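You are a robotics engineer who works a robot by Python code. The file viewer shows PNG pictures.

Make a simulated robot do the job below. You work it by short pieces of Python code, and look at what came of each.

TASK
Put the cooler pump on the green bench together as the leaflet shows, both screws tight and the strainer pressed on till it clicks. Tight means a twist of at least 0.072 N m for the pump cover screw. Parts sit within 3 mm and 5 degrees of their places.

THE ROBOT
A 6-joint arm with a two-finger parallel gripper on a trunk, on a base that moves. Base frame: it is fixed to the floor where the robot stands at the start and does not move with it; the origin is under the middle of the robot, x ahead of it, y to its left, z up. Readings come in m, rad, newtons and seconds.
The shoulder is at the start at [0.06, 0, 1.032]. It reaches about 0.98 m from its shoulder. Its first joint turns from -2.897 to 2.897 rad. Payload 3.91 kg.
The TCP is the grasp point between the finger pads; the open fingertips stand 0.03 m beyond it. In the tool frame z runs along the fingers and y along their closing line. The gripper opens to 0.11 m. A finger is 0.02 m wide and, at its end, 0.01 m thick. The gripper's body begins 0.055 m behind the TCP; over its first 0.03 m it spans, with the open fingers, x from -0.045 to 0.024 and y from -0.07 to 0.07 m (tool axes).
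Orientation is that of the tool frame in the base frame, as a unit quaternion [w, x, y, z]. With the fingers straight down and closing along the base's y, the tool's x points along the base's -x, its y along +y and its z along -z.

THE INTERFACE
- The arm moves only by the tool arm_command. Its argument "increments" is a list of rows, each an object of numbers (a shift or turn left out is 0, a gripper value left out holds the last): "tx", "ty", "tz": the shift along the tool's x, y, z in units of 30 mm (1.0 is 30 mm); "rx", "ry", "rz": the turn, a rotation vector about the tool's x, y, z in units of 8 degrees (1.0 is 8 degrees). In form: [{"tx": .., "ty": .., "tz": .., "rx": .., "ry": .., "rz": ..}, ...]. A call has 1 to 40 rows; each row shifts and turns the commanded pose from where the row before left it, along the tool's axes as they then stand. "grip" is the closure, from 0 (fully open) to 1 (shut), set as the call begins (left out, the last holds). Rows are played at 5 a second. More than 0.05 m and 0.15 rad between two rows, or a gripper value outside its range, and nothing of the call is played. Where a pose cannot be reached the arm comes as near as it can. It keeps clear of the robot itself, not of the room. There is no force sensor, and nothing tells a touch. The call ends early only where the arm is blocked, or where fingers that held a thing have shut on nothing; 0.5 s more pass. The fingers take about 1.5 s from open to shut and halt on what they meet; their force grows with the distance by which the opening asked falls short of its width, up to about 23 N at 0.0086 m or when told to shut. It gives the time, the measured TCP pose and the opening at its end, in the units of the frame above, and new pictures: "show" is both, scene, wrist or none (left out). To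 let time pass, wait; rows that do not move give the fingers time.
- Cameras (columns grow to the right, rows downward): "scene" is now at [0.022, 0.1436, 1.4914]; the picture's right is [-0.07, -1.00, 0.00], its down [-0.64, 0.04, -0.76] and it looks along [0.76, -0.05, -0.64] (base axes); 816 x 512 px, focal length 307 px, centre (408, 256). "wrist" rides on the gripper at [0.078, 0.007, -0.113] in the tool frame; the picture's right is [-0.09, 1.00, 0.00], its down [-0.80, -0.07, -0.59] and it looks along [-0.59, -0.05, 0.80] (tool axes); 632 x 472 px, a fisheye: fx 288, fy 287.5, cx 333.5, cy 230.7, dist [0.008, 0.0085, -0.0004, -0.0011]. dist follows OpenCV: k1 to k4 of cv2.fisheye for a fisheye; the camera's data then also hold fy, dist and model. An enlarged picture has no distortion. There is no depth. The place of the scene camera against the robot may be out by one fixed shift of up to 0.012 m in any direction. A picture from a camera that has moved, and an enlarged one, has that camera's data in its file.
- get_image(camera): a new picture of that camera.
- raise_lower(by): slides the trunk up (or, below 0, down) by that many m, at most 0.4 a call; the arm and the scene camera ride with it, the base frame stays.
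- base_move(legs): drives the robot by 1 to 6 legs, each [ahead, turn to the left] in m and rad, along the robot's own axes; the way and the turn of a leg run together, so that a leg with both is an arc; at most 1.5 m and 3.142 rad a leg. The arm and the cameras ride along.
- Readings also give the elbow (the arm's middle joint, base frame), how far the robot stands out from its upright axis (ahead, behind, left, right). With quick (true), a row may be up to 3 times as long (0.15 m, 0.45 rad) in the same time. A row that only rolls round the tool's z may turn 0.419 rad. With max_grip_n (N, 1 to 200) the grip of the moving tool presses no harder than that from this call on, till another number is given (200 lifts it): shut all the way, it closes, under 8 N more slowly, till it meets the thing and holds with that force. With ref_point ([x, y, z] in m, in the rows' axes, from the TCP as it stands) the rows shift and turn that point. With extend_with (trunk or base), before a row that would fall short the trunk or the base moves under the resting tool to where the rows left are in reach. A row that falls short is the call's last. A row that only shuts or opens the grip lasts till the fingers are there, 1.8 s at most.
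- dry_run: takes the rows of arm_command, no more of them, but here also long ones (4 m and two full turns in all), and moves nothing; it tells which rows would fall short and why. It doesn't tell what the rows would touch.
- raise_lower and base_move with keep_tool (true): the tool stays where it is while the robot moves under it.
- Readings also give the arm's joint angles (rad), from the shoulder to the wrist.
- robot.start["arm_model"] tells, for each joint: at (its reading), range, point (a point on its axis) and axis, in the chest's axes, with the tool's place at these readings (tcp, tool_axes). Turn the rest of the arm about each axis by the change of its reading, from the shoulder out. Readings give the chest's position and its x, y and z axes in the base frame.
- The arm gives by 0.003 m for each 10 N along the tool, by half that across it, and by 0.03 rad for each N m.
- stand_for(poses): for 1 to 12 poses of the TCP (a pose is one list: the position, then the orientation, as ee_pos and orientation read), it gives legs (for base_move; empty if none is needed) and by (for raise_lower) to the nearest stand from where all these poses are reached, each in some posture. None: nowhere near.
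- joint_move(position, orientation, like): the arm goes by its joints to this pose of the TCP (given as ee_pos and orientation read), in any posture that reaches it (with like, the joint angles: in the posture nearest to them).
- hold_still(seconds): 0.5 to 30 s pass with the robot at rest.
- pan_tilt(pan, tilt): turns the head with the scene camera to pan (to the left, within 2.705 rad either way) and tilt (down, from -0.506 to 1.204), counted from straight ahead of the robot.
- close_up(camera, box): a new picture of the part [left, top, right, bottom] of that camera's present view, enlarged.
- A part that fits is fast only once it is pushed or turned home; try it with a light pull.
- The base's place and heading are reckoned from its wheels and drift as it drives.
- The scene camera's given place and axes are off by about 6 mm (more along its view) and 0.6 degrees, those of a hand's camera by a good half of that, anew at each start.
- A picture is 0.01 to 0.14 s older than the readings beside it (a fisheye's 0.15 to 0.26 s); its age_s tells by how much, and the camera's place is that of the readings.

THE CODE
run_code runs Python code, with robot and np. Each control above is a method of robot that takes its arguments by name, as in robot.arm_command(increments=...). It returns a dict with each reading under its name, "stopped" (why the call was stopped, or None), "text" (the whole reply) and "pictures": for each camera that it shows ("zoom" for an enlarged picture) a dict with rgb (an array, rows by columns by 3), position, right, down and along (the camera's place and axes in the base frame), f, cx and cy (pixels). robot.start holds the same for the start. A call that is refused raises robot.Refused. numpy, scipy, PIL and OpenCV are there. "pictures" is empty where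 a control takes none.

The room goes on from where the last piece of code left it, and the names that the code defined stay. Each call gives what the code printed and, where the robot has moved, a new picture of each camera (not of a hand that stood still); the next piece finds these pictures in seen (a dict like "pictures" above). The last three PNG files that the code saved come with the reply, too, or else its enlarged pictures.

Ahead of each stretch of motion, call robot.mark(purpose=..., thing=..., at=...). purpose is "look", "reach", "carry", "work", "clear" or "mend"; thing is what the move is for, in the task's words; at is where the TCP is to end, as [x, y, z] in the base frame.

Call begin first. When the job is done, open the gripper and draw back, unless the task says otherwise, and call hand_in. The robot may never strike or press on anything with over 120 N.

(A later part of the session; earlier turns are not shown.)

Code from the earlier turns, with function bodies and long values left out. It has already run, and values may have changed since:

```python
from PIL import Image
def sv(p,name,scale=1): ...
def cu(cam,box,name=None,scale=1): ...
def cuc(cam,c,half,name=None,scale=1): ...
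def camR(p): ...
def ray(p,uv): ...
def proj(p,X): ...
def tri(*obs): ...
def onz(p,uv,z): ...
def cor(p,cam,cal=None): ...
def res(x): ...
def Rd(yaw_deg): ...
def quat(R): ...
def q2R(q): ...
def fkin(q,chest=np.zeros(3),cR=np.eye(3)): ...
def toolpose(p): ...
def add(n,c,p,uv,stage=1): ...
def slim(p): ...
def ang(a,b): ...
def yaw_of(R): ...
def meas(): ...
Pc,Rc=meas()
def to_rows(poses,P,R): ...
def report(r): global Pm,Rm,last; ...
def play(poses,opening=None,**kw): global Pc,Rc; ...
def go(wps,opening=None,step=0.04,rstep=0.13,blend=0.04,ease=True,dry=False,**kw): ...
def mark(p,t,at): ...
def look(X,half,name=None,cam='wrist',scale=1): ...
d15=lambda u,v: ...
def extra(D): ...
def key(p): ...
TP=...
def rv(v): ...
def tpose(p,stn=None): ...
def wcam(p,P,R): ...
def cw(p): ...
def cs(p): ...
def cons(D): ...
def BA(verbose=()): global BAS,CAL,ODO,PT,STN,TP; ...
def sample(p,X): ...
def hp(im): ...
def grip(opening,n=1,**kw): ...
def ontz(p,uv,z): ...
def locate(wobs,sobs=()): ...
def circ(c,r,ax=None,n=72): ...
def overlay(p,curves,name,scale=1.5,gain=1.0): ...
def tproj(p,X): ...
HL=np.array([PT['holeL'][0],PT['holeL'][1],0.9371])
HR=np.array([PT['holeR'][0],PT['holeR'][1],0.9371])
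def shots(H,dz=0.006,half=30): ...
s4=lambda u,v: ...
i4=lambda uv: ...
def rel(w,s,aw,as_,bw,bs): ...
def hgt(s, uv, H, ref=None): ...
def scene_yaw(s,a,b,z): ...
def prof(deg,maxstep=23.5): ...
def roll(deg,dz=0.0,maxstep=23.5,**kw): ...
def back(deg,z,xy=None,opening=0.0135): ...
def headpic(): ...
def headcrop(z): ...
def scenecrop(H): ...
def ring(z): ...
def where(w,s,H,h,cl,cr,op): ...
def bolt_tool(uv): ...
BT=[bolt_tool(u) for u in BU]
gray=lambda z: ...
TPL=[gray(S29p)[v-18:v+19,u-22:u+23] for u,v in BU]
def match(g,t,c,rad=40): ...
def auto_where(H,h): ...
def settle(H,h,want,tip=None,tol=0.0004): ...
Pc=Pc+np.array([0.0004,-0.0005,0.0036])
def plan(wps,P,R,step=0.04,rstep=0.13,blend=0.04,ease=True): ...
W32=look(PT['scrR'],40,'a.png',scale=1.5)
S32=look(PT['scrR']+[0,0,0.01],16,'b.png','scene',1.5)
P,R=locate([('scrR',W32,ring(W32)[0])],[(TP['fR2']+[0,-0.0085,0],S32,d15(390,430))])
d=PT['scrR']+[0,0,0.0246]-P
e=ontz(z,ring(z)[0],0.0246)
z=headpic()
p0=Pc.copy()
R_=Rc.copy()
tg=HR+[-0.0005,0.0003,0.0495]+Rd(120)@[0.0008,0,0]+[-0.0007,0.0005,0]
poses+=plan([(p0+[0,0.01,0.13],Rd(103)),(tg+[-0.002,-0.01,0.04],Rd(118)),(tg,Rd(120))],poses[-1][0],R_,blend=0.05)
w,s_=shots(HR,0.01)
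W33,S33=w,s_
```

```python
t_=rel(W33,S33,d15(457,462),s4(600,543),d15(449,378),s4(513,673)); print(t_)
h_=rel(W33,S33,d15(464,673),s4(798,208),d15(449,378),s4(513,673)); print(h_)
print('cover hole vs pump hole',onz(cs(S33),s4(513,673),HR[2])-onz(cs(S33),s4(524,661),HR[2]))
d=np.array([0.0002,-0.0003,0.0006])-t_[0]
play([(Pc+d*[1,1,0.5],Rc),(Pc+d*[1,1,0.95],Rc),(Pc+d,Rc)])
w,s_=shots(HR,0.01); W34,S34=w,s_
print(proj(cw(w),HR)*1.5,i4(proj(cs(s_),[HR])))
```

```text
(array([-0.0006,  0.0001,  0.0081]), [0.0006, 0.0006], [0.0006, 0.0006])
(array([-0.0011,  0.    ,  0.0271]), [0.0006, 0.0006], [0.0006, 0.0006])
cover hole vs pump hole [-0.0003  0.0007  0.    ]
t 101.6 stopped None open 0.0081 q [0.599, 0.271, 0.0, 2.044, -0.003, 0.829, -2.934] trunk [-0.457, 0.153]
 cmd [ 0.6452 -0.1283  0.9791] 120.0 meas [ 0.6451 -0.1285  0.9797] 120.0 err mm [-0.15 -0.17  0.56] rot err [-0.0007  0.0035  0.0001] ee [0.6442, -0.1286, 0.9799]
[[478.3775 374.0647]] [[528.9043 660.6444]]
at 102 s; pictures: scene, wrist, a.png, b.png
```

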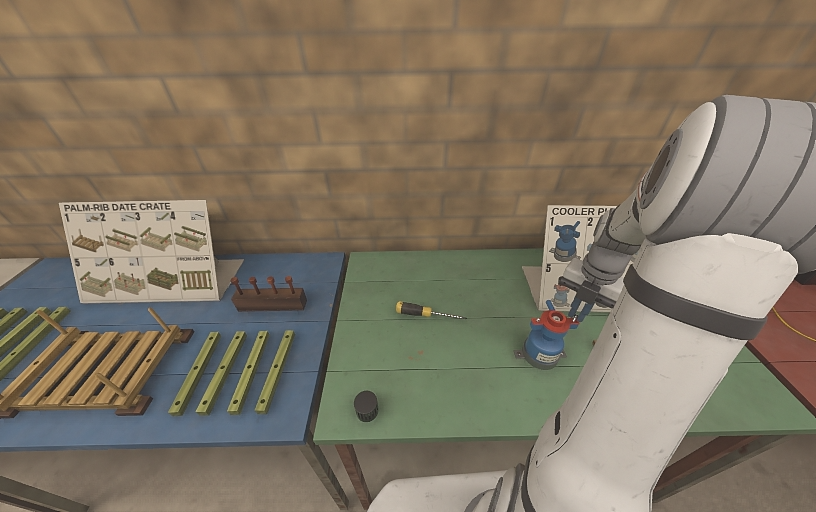

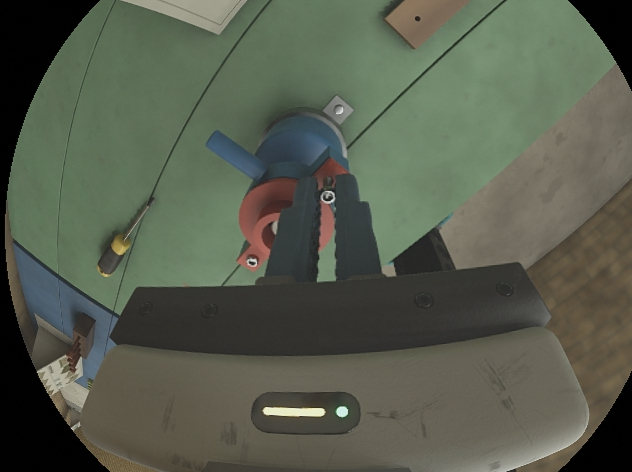

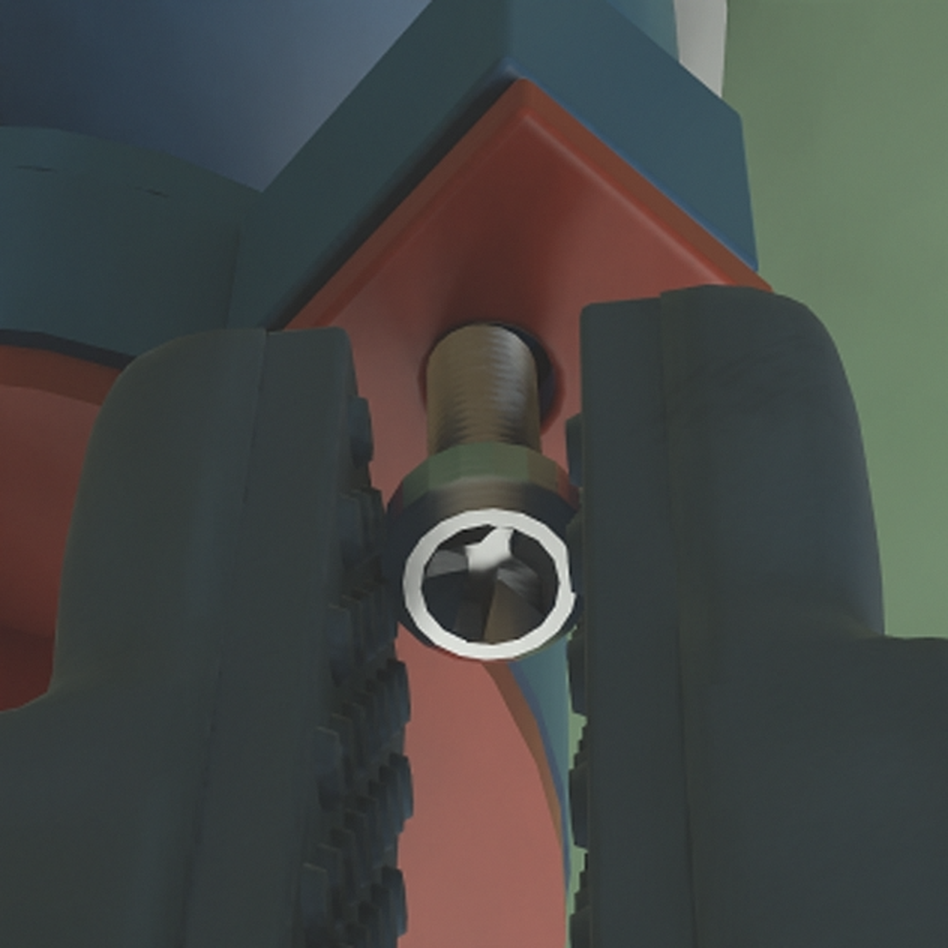

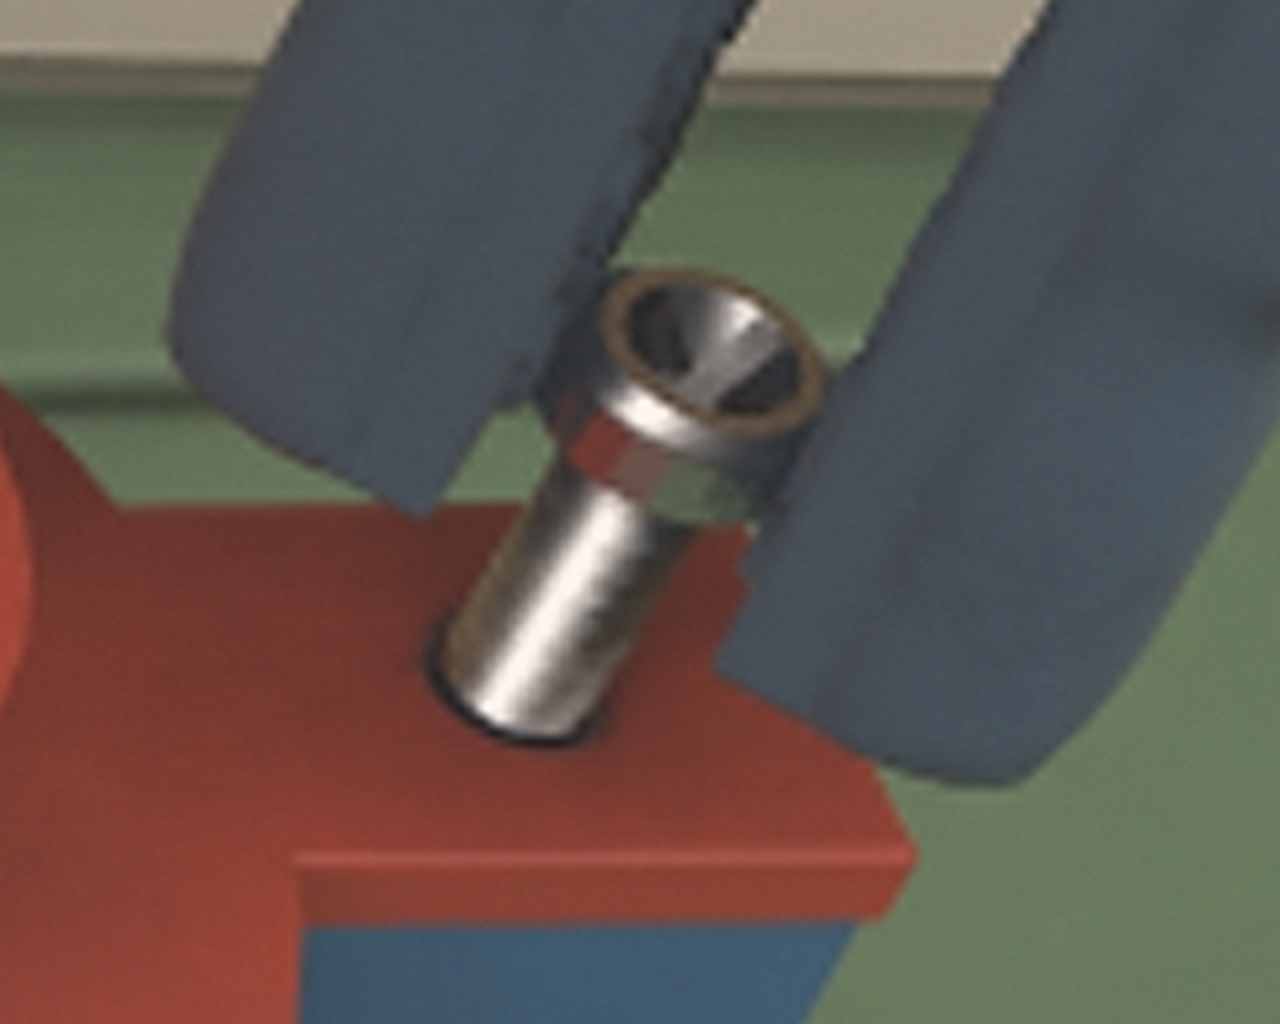

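```python
print(rel(W34,S34,d15(481,372),s4(517,683),d15(492,378),s4(514,675)),rel(W34,S34,d15(489,584),s4(714,350),d15(492,378),s4(514,675)))
p0=Pc.copy(); sh=np.array([0.0003,-0.0005,0])
play([(p0+[0,0,-0.002],Rc),(p0+sh+[0,0,-0.0032],Rc),(p0+sh+[0,0,-0.005],Rc),(p0+sh+[0,0,-0.0068],Rc)])
w,s_=shots(HR,0.01); W35,S35=w,s_
```

```text
(array([ 0.0002, -0.0001, -0.0004]), [0.0, 0.0], [0.0004, 0.0004]) (array([-0.0003, -0.0002,  0.0187]), [0.0, 0.0], [0.0004, 0.0004])
t 102.9 stopped None open 0.0081 q [0.599, 0.286, 0.0, 2.046, -0.003, 0.812, -2.932] trunk [-0.457, 0.153]
 cmd [ 0.6455 -0.1288  0.9723] 120.0 meas [ 0.6469 -0.1288  0.9726] 119.97 err mm [ 1.4  -0.    0.28] rot err [ 0.0007  0.0043 -0.0005] ee [0.647, -0.129, 0.9712]
at 103 s; pictures: scene, wrist, a.png, b.png
```

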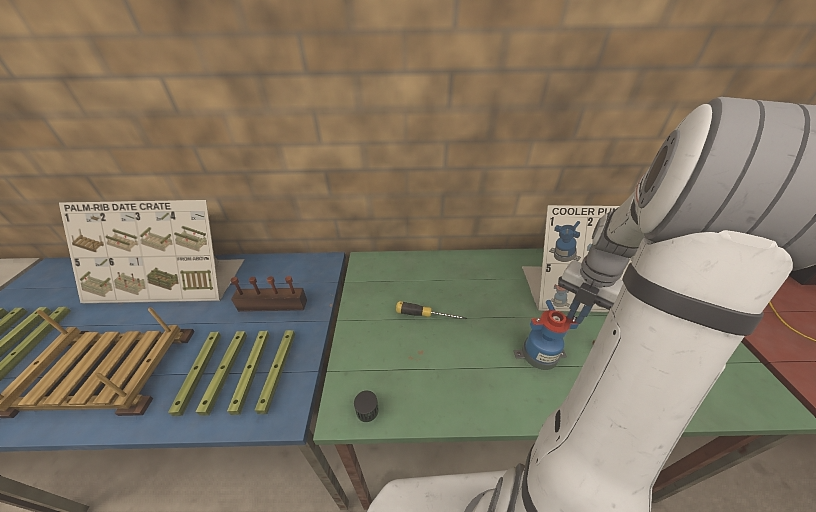

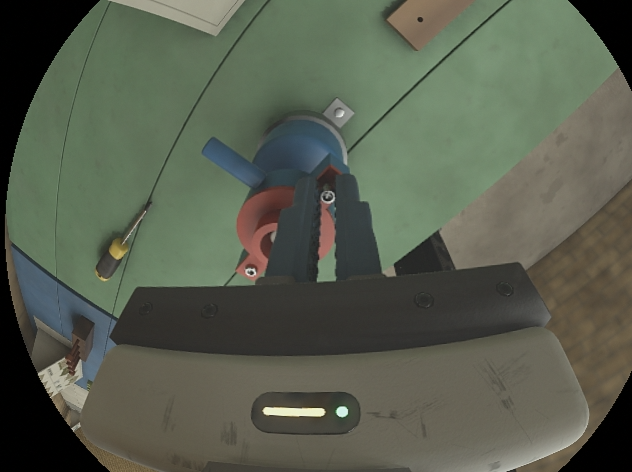

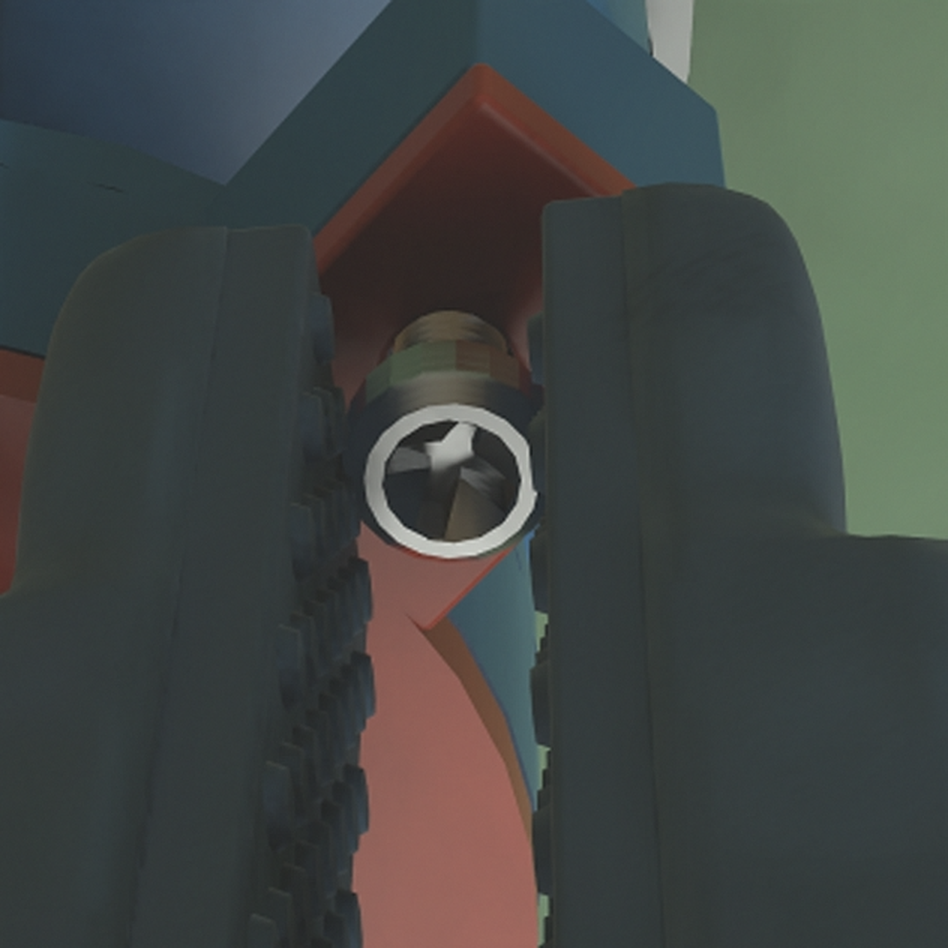

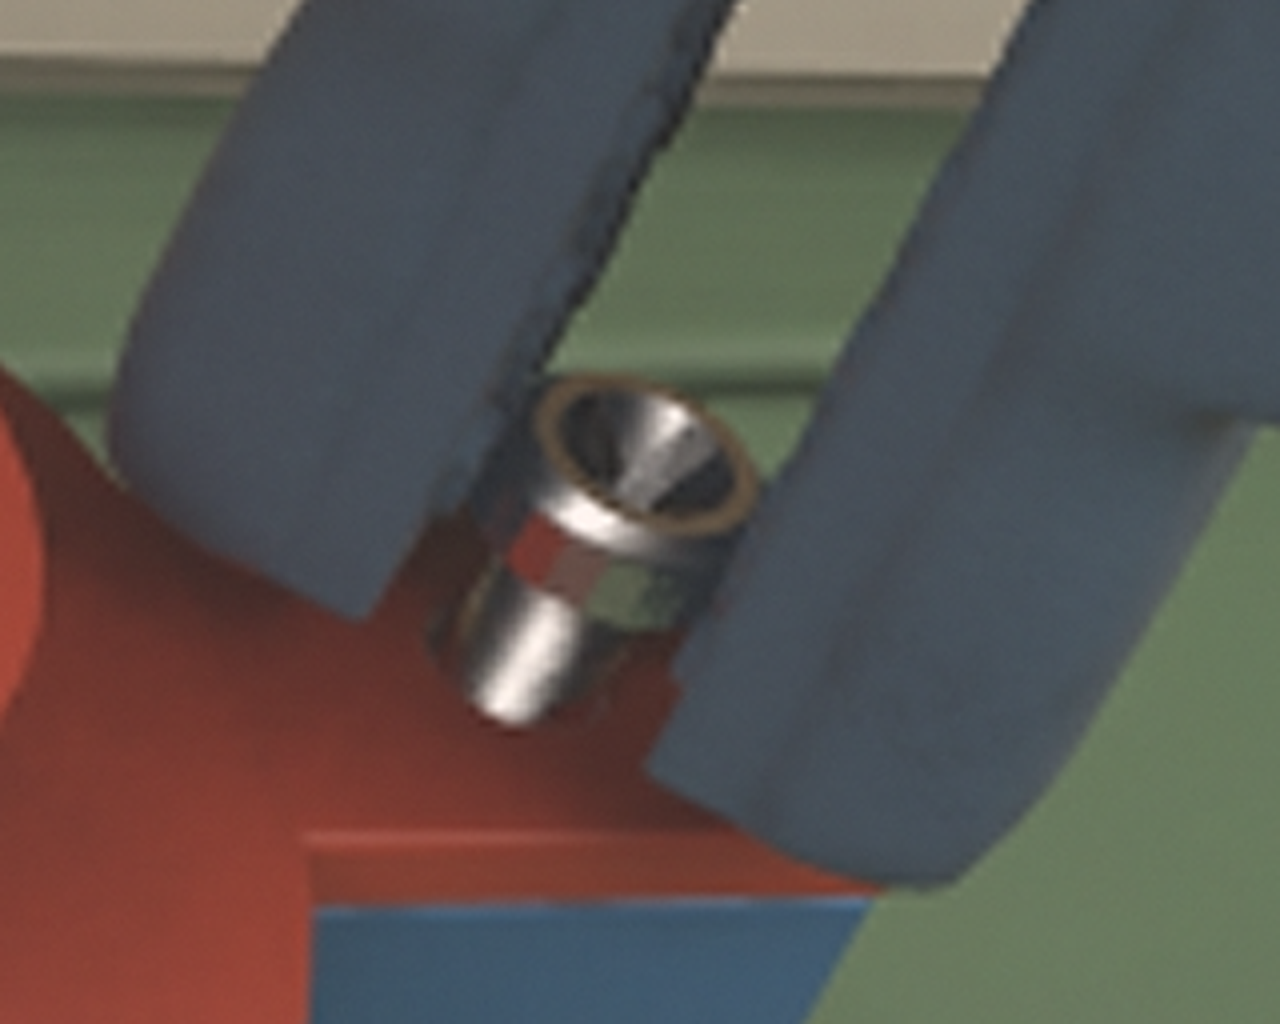

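```python
print(hgt(S35,s4(649,456),HR,s4(524,661)))
p0=Pc+[-0.0002,0,0]
play([(p0+[0,0,-0.002],Rc),(p0+[0,0,-0.0045],Rc),(p0+[0,0,-0.006],Rc)])
w,s_=shots(HR,0.01); W36,S36=w,s_
z=headpic(); print(ontz(z,ring(z)[0],0.0246))
```

```text
(np.float64(11.8), np.float64(0.52))
t 103.8 stopped None open 0.0081 q [0.599, 0.291, 0.0, 2.049, -0.003, 0.801, -2.934] trunk [-0.457, 0.153]
 cmd [ 0.6453 -0.1288  0.9663] 120.0 meas [ 0.6463 -0.1297  0.9686] 119.93 err mm [ 0.96 -0.95  2.29] rot err [-0.0008  0.0016 -0.0012] ee [0.646, -0.1289, 0.9697]
[-0.0017  0.0002  0.0246]
at 104 s; pictures: scene, wrist, a.png, b.png
```

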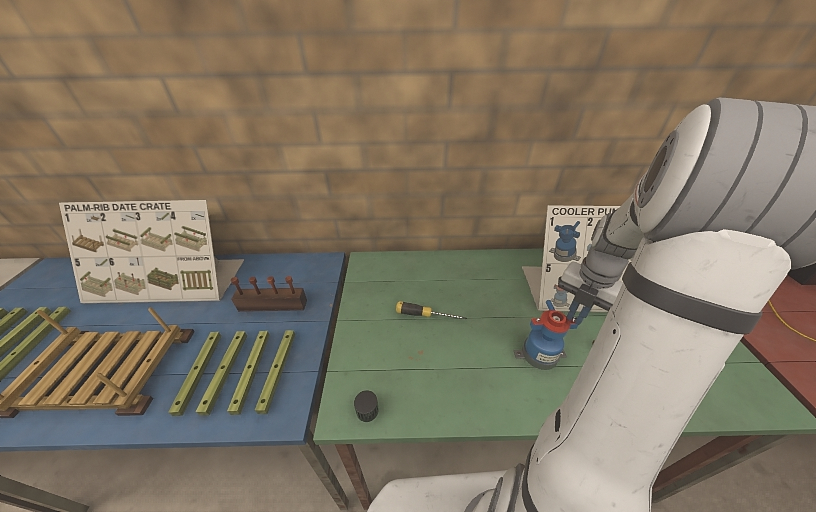

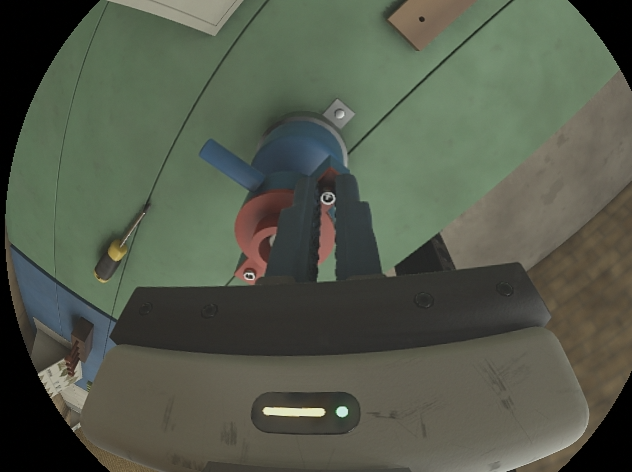

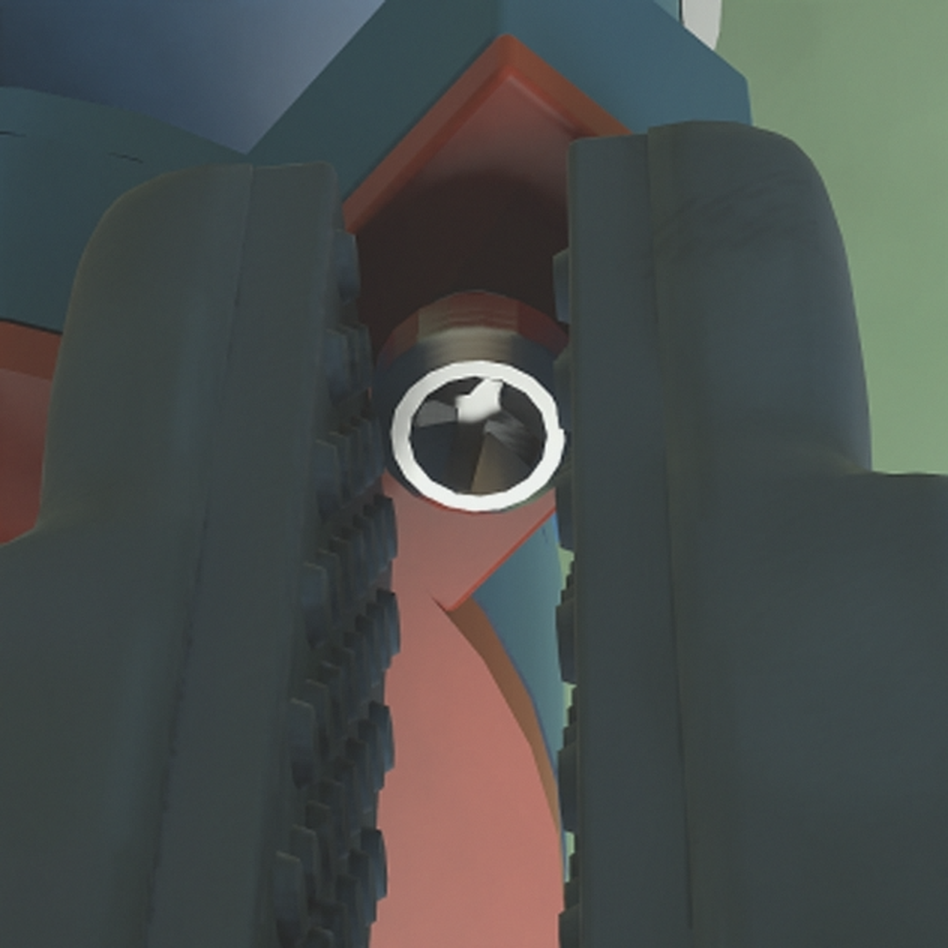

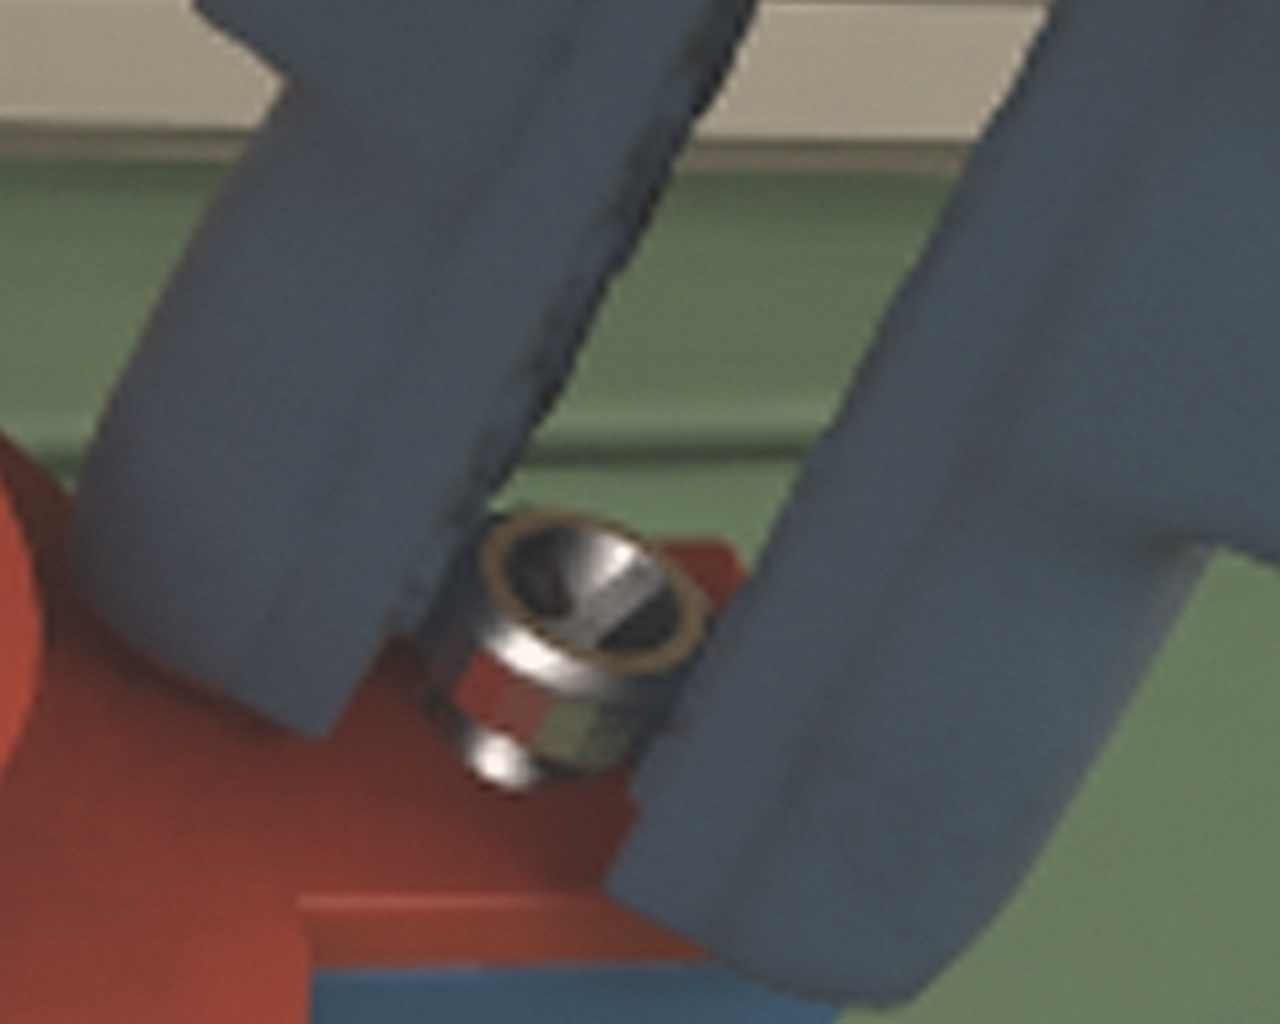

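```python
h=hgt(S36,s4(594,592),HR,s4(522,724)); print(h, i4(proj(cs(S36),[HR])))
tip=where(W36,S36,HR,h[0],(320,742),(605,890),0.0081)
rp=-(Rc.T@tip); rp[2]=0; rp[1]=0; print(rp)
def roll_about(deg,rp,maxstep=23.5,**kw):
    global Pc,Rc
    f=np.diff(np.r_[0,prof(deg,maxstep)])
    r=robot.arm_command(increments=[{'rz':float(deg*u/8)} for u in f],ref_point=[float(v) for v in rp],**kw)
    Rn=Rc@rv([0,0,np.radians(deg)]); Pc=Pc+Rc@rp-Rn@rp; Rc=Rn; report(r); return r
mark('work','pump cover screw',Pc)
a=headcrop(headpic()); roll_about(335,rp); b=headcrop(headpic())
back(335,0.9685); s_,c=scenecrop(HR)
Image.fromarray(np.hstack([a,b,c])).save('c.png')
w,s_=shots(HR); W37,S37=w,s_
S37p=look(Pm+Rm@(BT[0]+BT[1])/2*[1,-1,1],20,'a.png','scene',1.5)
print(i4(proj(cs(s_),[HR])))
```

```text
(np.float64(7.5), np.float64(0.05)) [[525.6777 722.7607]]
locate [-0.      0.0002  0.0008  0.      0.0001  0.0002] sd [0.0001 0.0001 0.0002 0.003  0.003  0.003 ] cost 1.1
ring [318.7532 290.3894] [ 99. 111.] tip-H mm [ 0.98 -1.56  2.71] P-Pc [ 0.95 -0.74  3.11]
[-0.0018  0.      0.    ]
t 107.6 stopped None open 0.0081 q [0.597, 0.291, 0.0, 2.054, -0.002, 0.792, 2.916] trunk [-0.457, 0.153]
 cmd [ 0.6459 -0.1283  0.9663] 145.0 meas [ 0.6467 -0.1286  0.9675] 144.88 err mm [ 0.8  -0.38  1.24] rot err [-0.0037 -0.0011 -0.0021] ee [0.6478, -0.1284, 0.9687]
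t 112.5 stopped None open 0.0127 q [0.597, 0.291, 0.0, 2.049, -0.003, 0.805, -2.93] trunk [-0.457, 0.153]
 cmd [ 0.6459 -0.1283  0.9685] 120.0 meas [ 0.6469 -0.1285  0.9684] 119.94 err mm [ 1.01 -0.26 -0.1 ] rot err [ 0.0012  0.0039 -0.0011] ee [0.6456, -0.1292, 0.9689]
[[592.145  594.7127]]
at 113 s; pictures: scene, wrist, c.png, b.png, a.png
```

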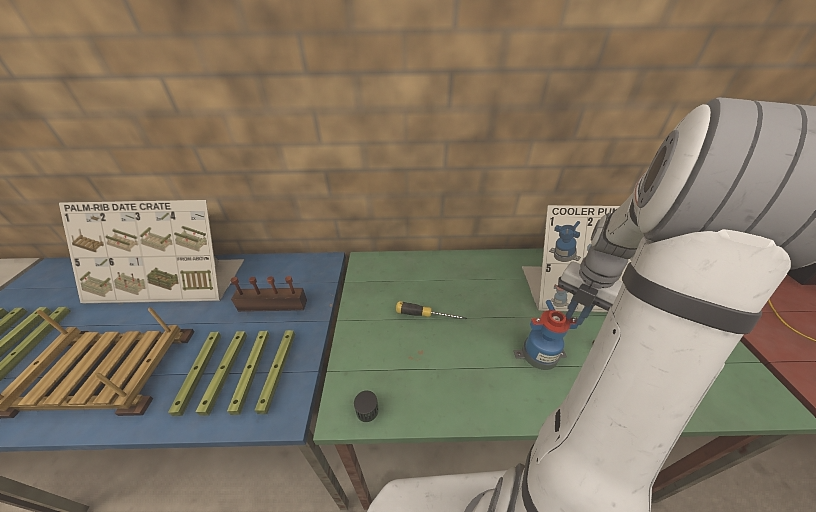

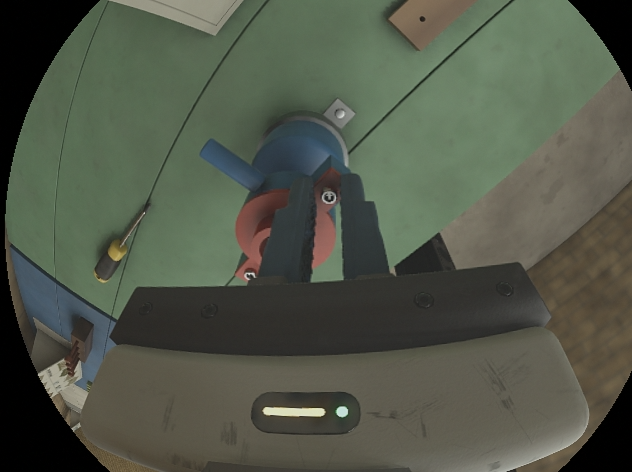

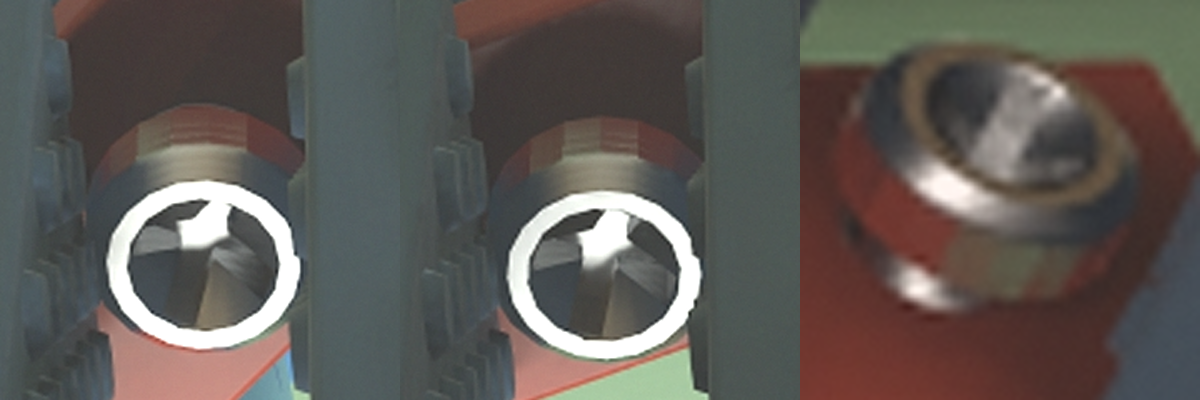

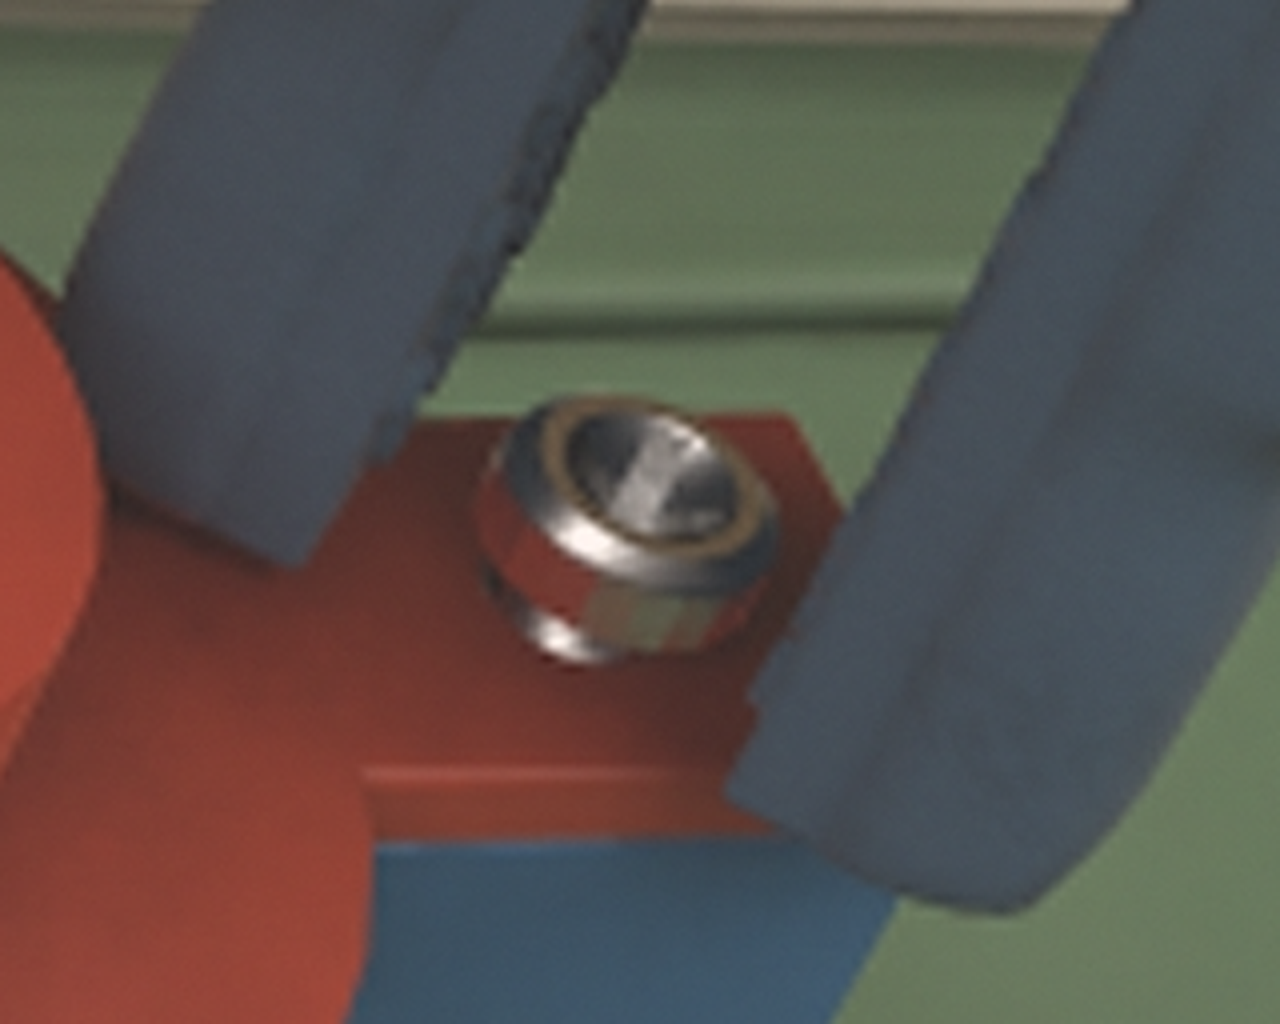

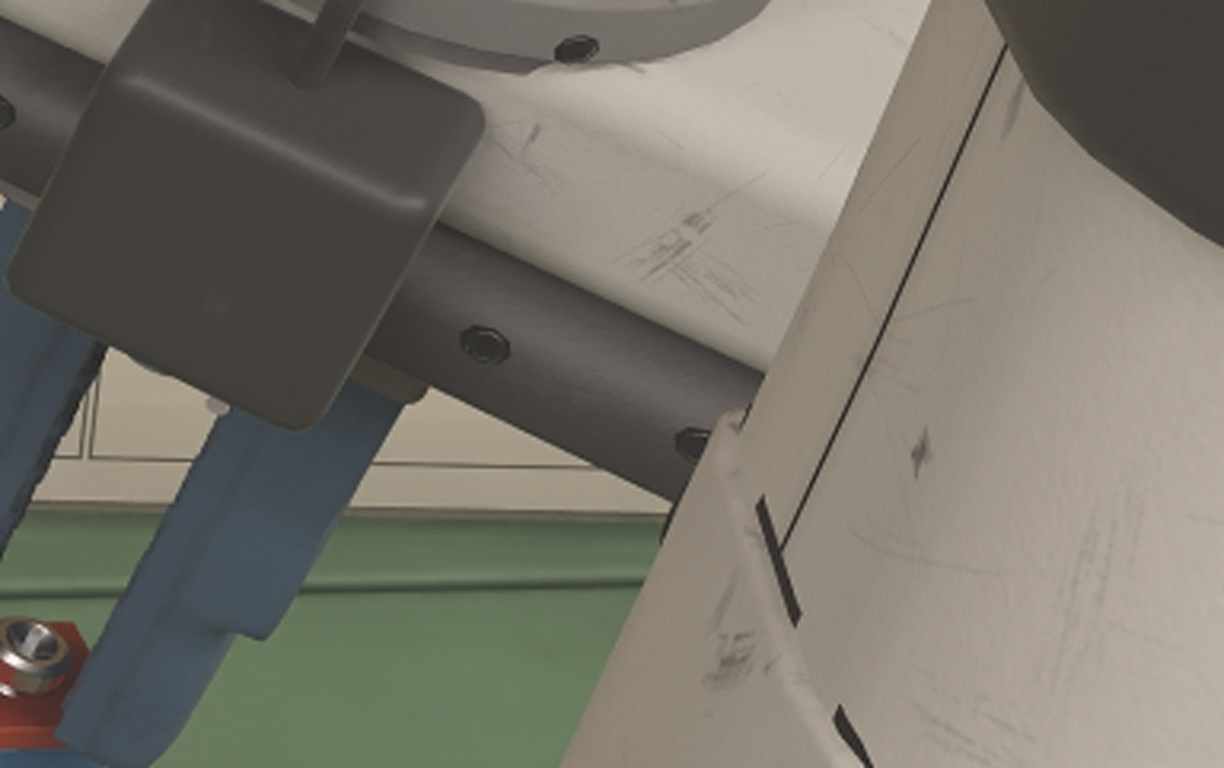

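```python
h=hgt(S37,s4(652,477),HR,s4(588,596)); print(h)
tip=where(W37,S37,HR,h[0],(295,573),(723,797),0.0127)
P,R=tpose(W37)
o,d=ray(cs(S37p),(323,229)); o=R.T@(o-P); d=R.T@d; bR=o+d*(-0.023-o[0])/d[0]; print(bR,BT[1])
SETS={'L':(BT,TPL),'R':([bR],[gray(S37p)[229-18:229+19,323-22:323+23]])}
def auto_where(H,h):
    B,Tm=SETS['L' if H is HL else 'R']
    w=headpic(); c,sz=ring(w); s=look(Pm+Rm@np.mean(B,0),20,None,'scene'); so=[]; sc=[]
    for X,t in zip(B,Tm):
        uv,q=match(gray(s),t,proj(cs(s),Pm+Rm@X)[0]); so.append((X,s,uv)); sc.append(round(q,2))
    P,R=locate([(H+[0,0,h/1000],w,c)],so)
    tip=P+R@[0,0,0.0296]-H; print('ring',sz,sc,'tip-H mm',np.round(tip*1000,2),'P-Pc',np.round((P-Pc)*1000,2))
    assert min(sc)>0.85 and 95<sz[0]<105 and 107<sz[1]<119
    return tip
tiles=[]; hh=h[0]
for k,want in enumerate((0.0026,0.0022,0.0020)):
    tip=settle(HR,hh,want,tip,tol=0.0006)
    r=grip(0.0,max_grip_n=14); assert r['opening']>0.007
    a=headcrop(headpic()); roll(335); b=headcrop(headpic()); hh-=0.745
    back(335,Pc[2]-0.0003); s_,c=scenecrop(HR); tip=auto_where(HR,hh)
    tiles.append(np.hstack([a,b,c]))
Image.fromarray(np.vstack(tiles)).save('c.png')
w,s_=shots(HR); W38,S38=w,s_
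print(i4(proj(cs(s_),[HR])))
```

```text
(np.float64(6.7), np.float64(0.01))
locate [-0.0001 -0.0007  0.0007 -0.0001  0.0001  0.0001] sd [0.0001 0.0001 0.0002 0.003  0.003  0.003 ] cost 3.8
ring [310.4345 325.9148] [ 98. 113.] tip-H mm [ 1.43 -1.18  2.44] P-Pc [ 0.87 -0.96  0.64]
[-0.023   0.025  -0.0639] [-0.023   0.0252 -0.0638]
t 113.1 stopped None open 0.0127 q [0.595, 0.29, 0.0, 2.056, -0.003, 0.801, -2.929] trunk [-0.457, 0.153]
 cmd [ 0.6449 -0.1274  0.9686] 120.0 meas [ 0.6463 -0.1273  0.9677] 119.9 err mm [ 1.35  0.15 -0.92] rot err [-0.0004  0.0047 -0.0017] ee [0.6447, -0.1272, 0.9673]
locate [-0.0002 -0.0007  0.0003  0.0002  0.0001  0.0001] sd [0.0001 0.0001 0.0003 0.0028 0.0022 0.0029] cost 0.3
ring [100. 115.] [0.97] tip-H mm [0.69 0.06 1.32] P-Pc [ 1.16 -0.5  -0.63]
t 114.1 stopped None open 0.0083 q [0.597, 0.29, 0.0, 2.054, -0.003, 0.801, -2.93] trunk [-0.457, 0.153]
 cmd [ 0.6449 -0.1274  0.9686] 120.0 meas [ 0.6461 -0.1287  0.9685] 119.84 err mm [ 1.23 -1.31 -0.16] rot err [-0.0012  0.0056 -0.0028] ee [0.6452, -0.1283, 0.9687]
t 117.8 stopped None open 0.0083 q [0.597, 0.288, 0.0, 2.058, -0.005, 0.794, 2.918] trunk [-0.457, 0.153]
 cmd [ 0.6449 -0.1274  0.9686] 145.0 meas [ 0.6461 -0.127   0.9672] 144.9 err mm [ 1.17  0.47 -1.49] rot err [-0.0029  0.0017 -0.0017] ee [0.6454, -0.128, 0.9666]
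t 122.3 stopped None open 0.013 q [0.597, 0.29, 0.0, 2.058, -0.005, 0.796, -2.93] trunk [-0.457, 0.153]
 cmd [ 0.6449 -0.1274  0.9683] 120.0 meas [ 0.6456 -0.1274  0.9665] 119.94 err mm [ 0.67 -0.   -1.85] rot err [-0.0015  0.0033 -0.001 ] ee [0.6452, -0.1282, 0.9671]
locate [-0.0004 -0.0009  0.0005  0.0003  0.0002  0.0002] sd [0.0001 0.0001 0.0003 0.0028 0.0022 0.0029] cost 0.6
ring [100. 115.] [0.99] tip-H mm [-0.12 -0.34  0.28] P-Pc [ 0.31 -0.87 -1.36]
t 123.0 stopped None open 0.0134 q [0.595, 0.286, 0.0, 2.056, -0.005, 0.801, -2.927] trunk [-0.457, 0.153]
 cmd [ 0.645  -0.1272  0.97  ] 120.0 meas [ 0.6454 -0.1268  0.9695] 119.78 err mm [ 0.36  0.4  -0.58] rot err [-0.0011  0.0044 -0.0038] ee [0.6462, -0.1264, 0.9695]
locate [ 0.0003 -0.0011 -0.0005 -0.0005  0.0005 -0.0001] sd [0.0001 0.0001 0.0003 0.0028 0.0022 0.0029] cost 0.8
ring [100. 114.] [0.98] tip-H mm [0.27 0.11 2.24] P-Pc [ 0.66 -0.65 -1.1 ]
t 123.7 stopped None open 0.0083 q [0.595, 0.286, 0.0, 2.056, -0.007, 0.801, -2.927] trunk [-0.457, 0.153]
 cmd [ 0.645  -0.1272  0.97  ] 120.0 meas [ 0.645  -0.1271  0.9694] 119.79 err mm [ 0.04  0.05 -0.68] rot err [-0.0015  0.0053 -0.0037] ee [0.6459, -0.1267, 0.9693]
t 127.8 stopped None open 0.0082 q [0.597, 0.288, 0.0, 2.056, -0.007, 0.799, 2.911] trunk [-0.457, 0.153]
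 cmd [ 0.645  -0.1272  0.97  ] 145.0 meas [ 0.6439 -0.127   0.9689] 145.33 err mm [-1.06  0.23 -1.16] rot err [-0.0034  0.0059  0.0057] ee [0.645, -0.1266, 0.9687]
t 133.3 stopped None open 0.013 q [0.595, 0.286, 0.0, 2.058, -0.002, 0.799, -2.932] trunk [-0.457, 0.153]
 cmd [ 0.645  -0.1272  0.9697] 120.0 meas [ 0.6448 -0.1255  0.9689] 120.01 err mm [-0.15  1.7  -0.84] rot err [0.0009 0.0011 0.0001] ee [0.6462, -0.1258, 0.9683]
locate [ 0.0004 -0.0019 -0.0002 -0.0017  0.0037 -0.0008] sd [0.0001 0.0001 0.0003 0.0028 0.0022 0.0029] cost 3.6
ring [ 99. 112.] [0.97] tip-H mm [-0.11  0.56  2.03] P-Pc [ 0.27 -0.23 -1.01]
t 134.0 stopped None open 0.0081 q [0.597, 0.286, 0.0, 2.054, -0.005, 0.803, -2.932] trunk [-0.457, 0.153]
 cmd [ 0.645  -0.1272  0.9697] 120.0 meas [ 0.6457 -0.1275  0.9699] 120.14 err mm [ 0.74 -0.33  0.17] rot err [-0.0014  0.0032  0.0025] ee [0.6454, -0.1274, 0.969]
t 137.7 stopped None open 0.0077 q [0.595, 0.286, 0.0, 2.058, -0.007, 0.798, 2.92] trunk [-0.457, 0.153]
 cmd [ 0.645  -0.1272  0.9697] 145.0 meas [ 0.6456 -0.1269  0.9692] 144.83 err mm [ 0.59  0.35 -0.57] rot err [-0.0052  0.004  -0.003 ] ee [0.6446, -0.1292, 0.9677]
t 142.3 stopped None open 0.0137 q [0.599, 0.288, 0.0, 2.053, 0.0, 0.805, -2.939] trunk [-0.457, 0.153]
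 cmd [ 0.645  -0.1272  0.9694] 120.0 meas [ 0.6463 -0.1294  0.969 ] 120.07 err mm [ 1.35 -2.21 -0.39] rot err [0.0011 0.0022 0.0012] ee [0.6445, -0.1278, 0.9691]
locate [-0.001   0.0011  0.001   0.0025 -0.0038  0.0011] sd [0.0001 0.0001 0.0003 0.0028 0.0022 0.0029] cost 3.7
ring [ 99. 112.] [0.97] tip-H mm [ 0.21 -0.18  3.39] P-Pc [ 0.4  -1.1   0.66]
[[590.9296 594.3704]]
at 142 s; pictures: scene, wrist, c.png, a.png, b.png
```

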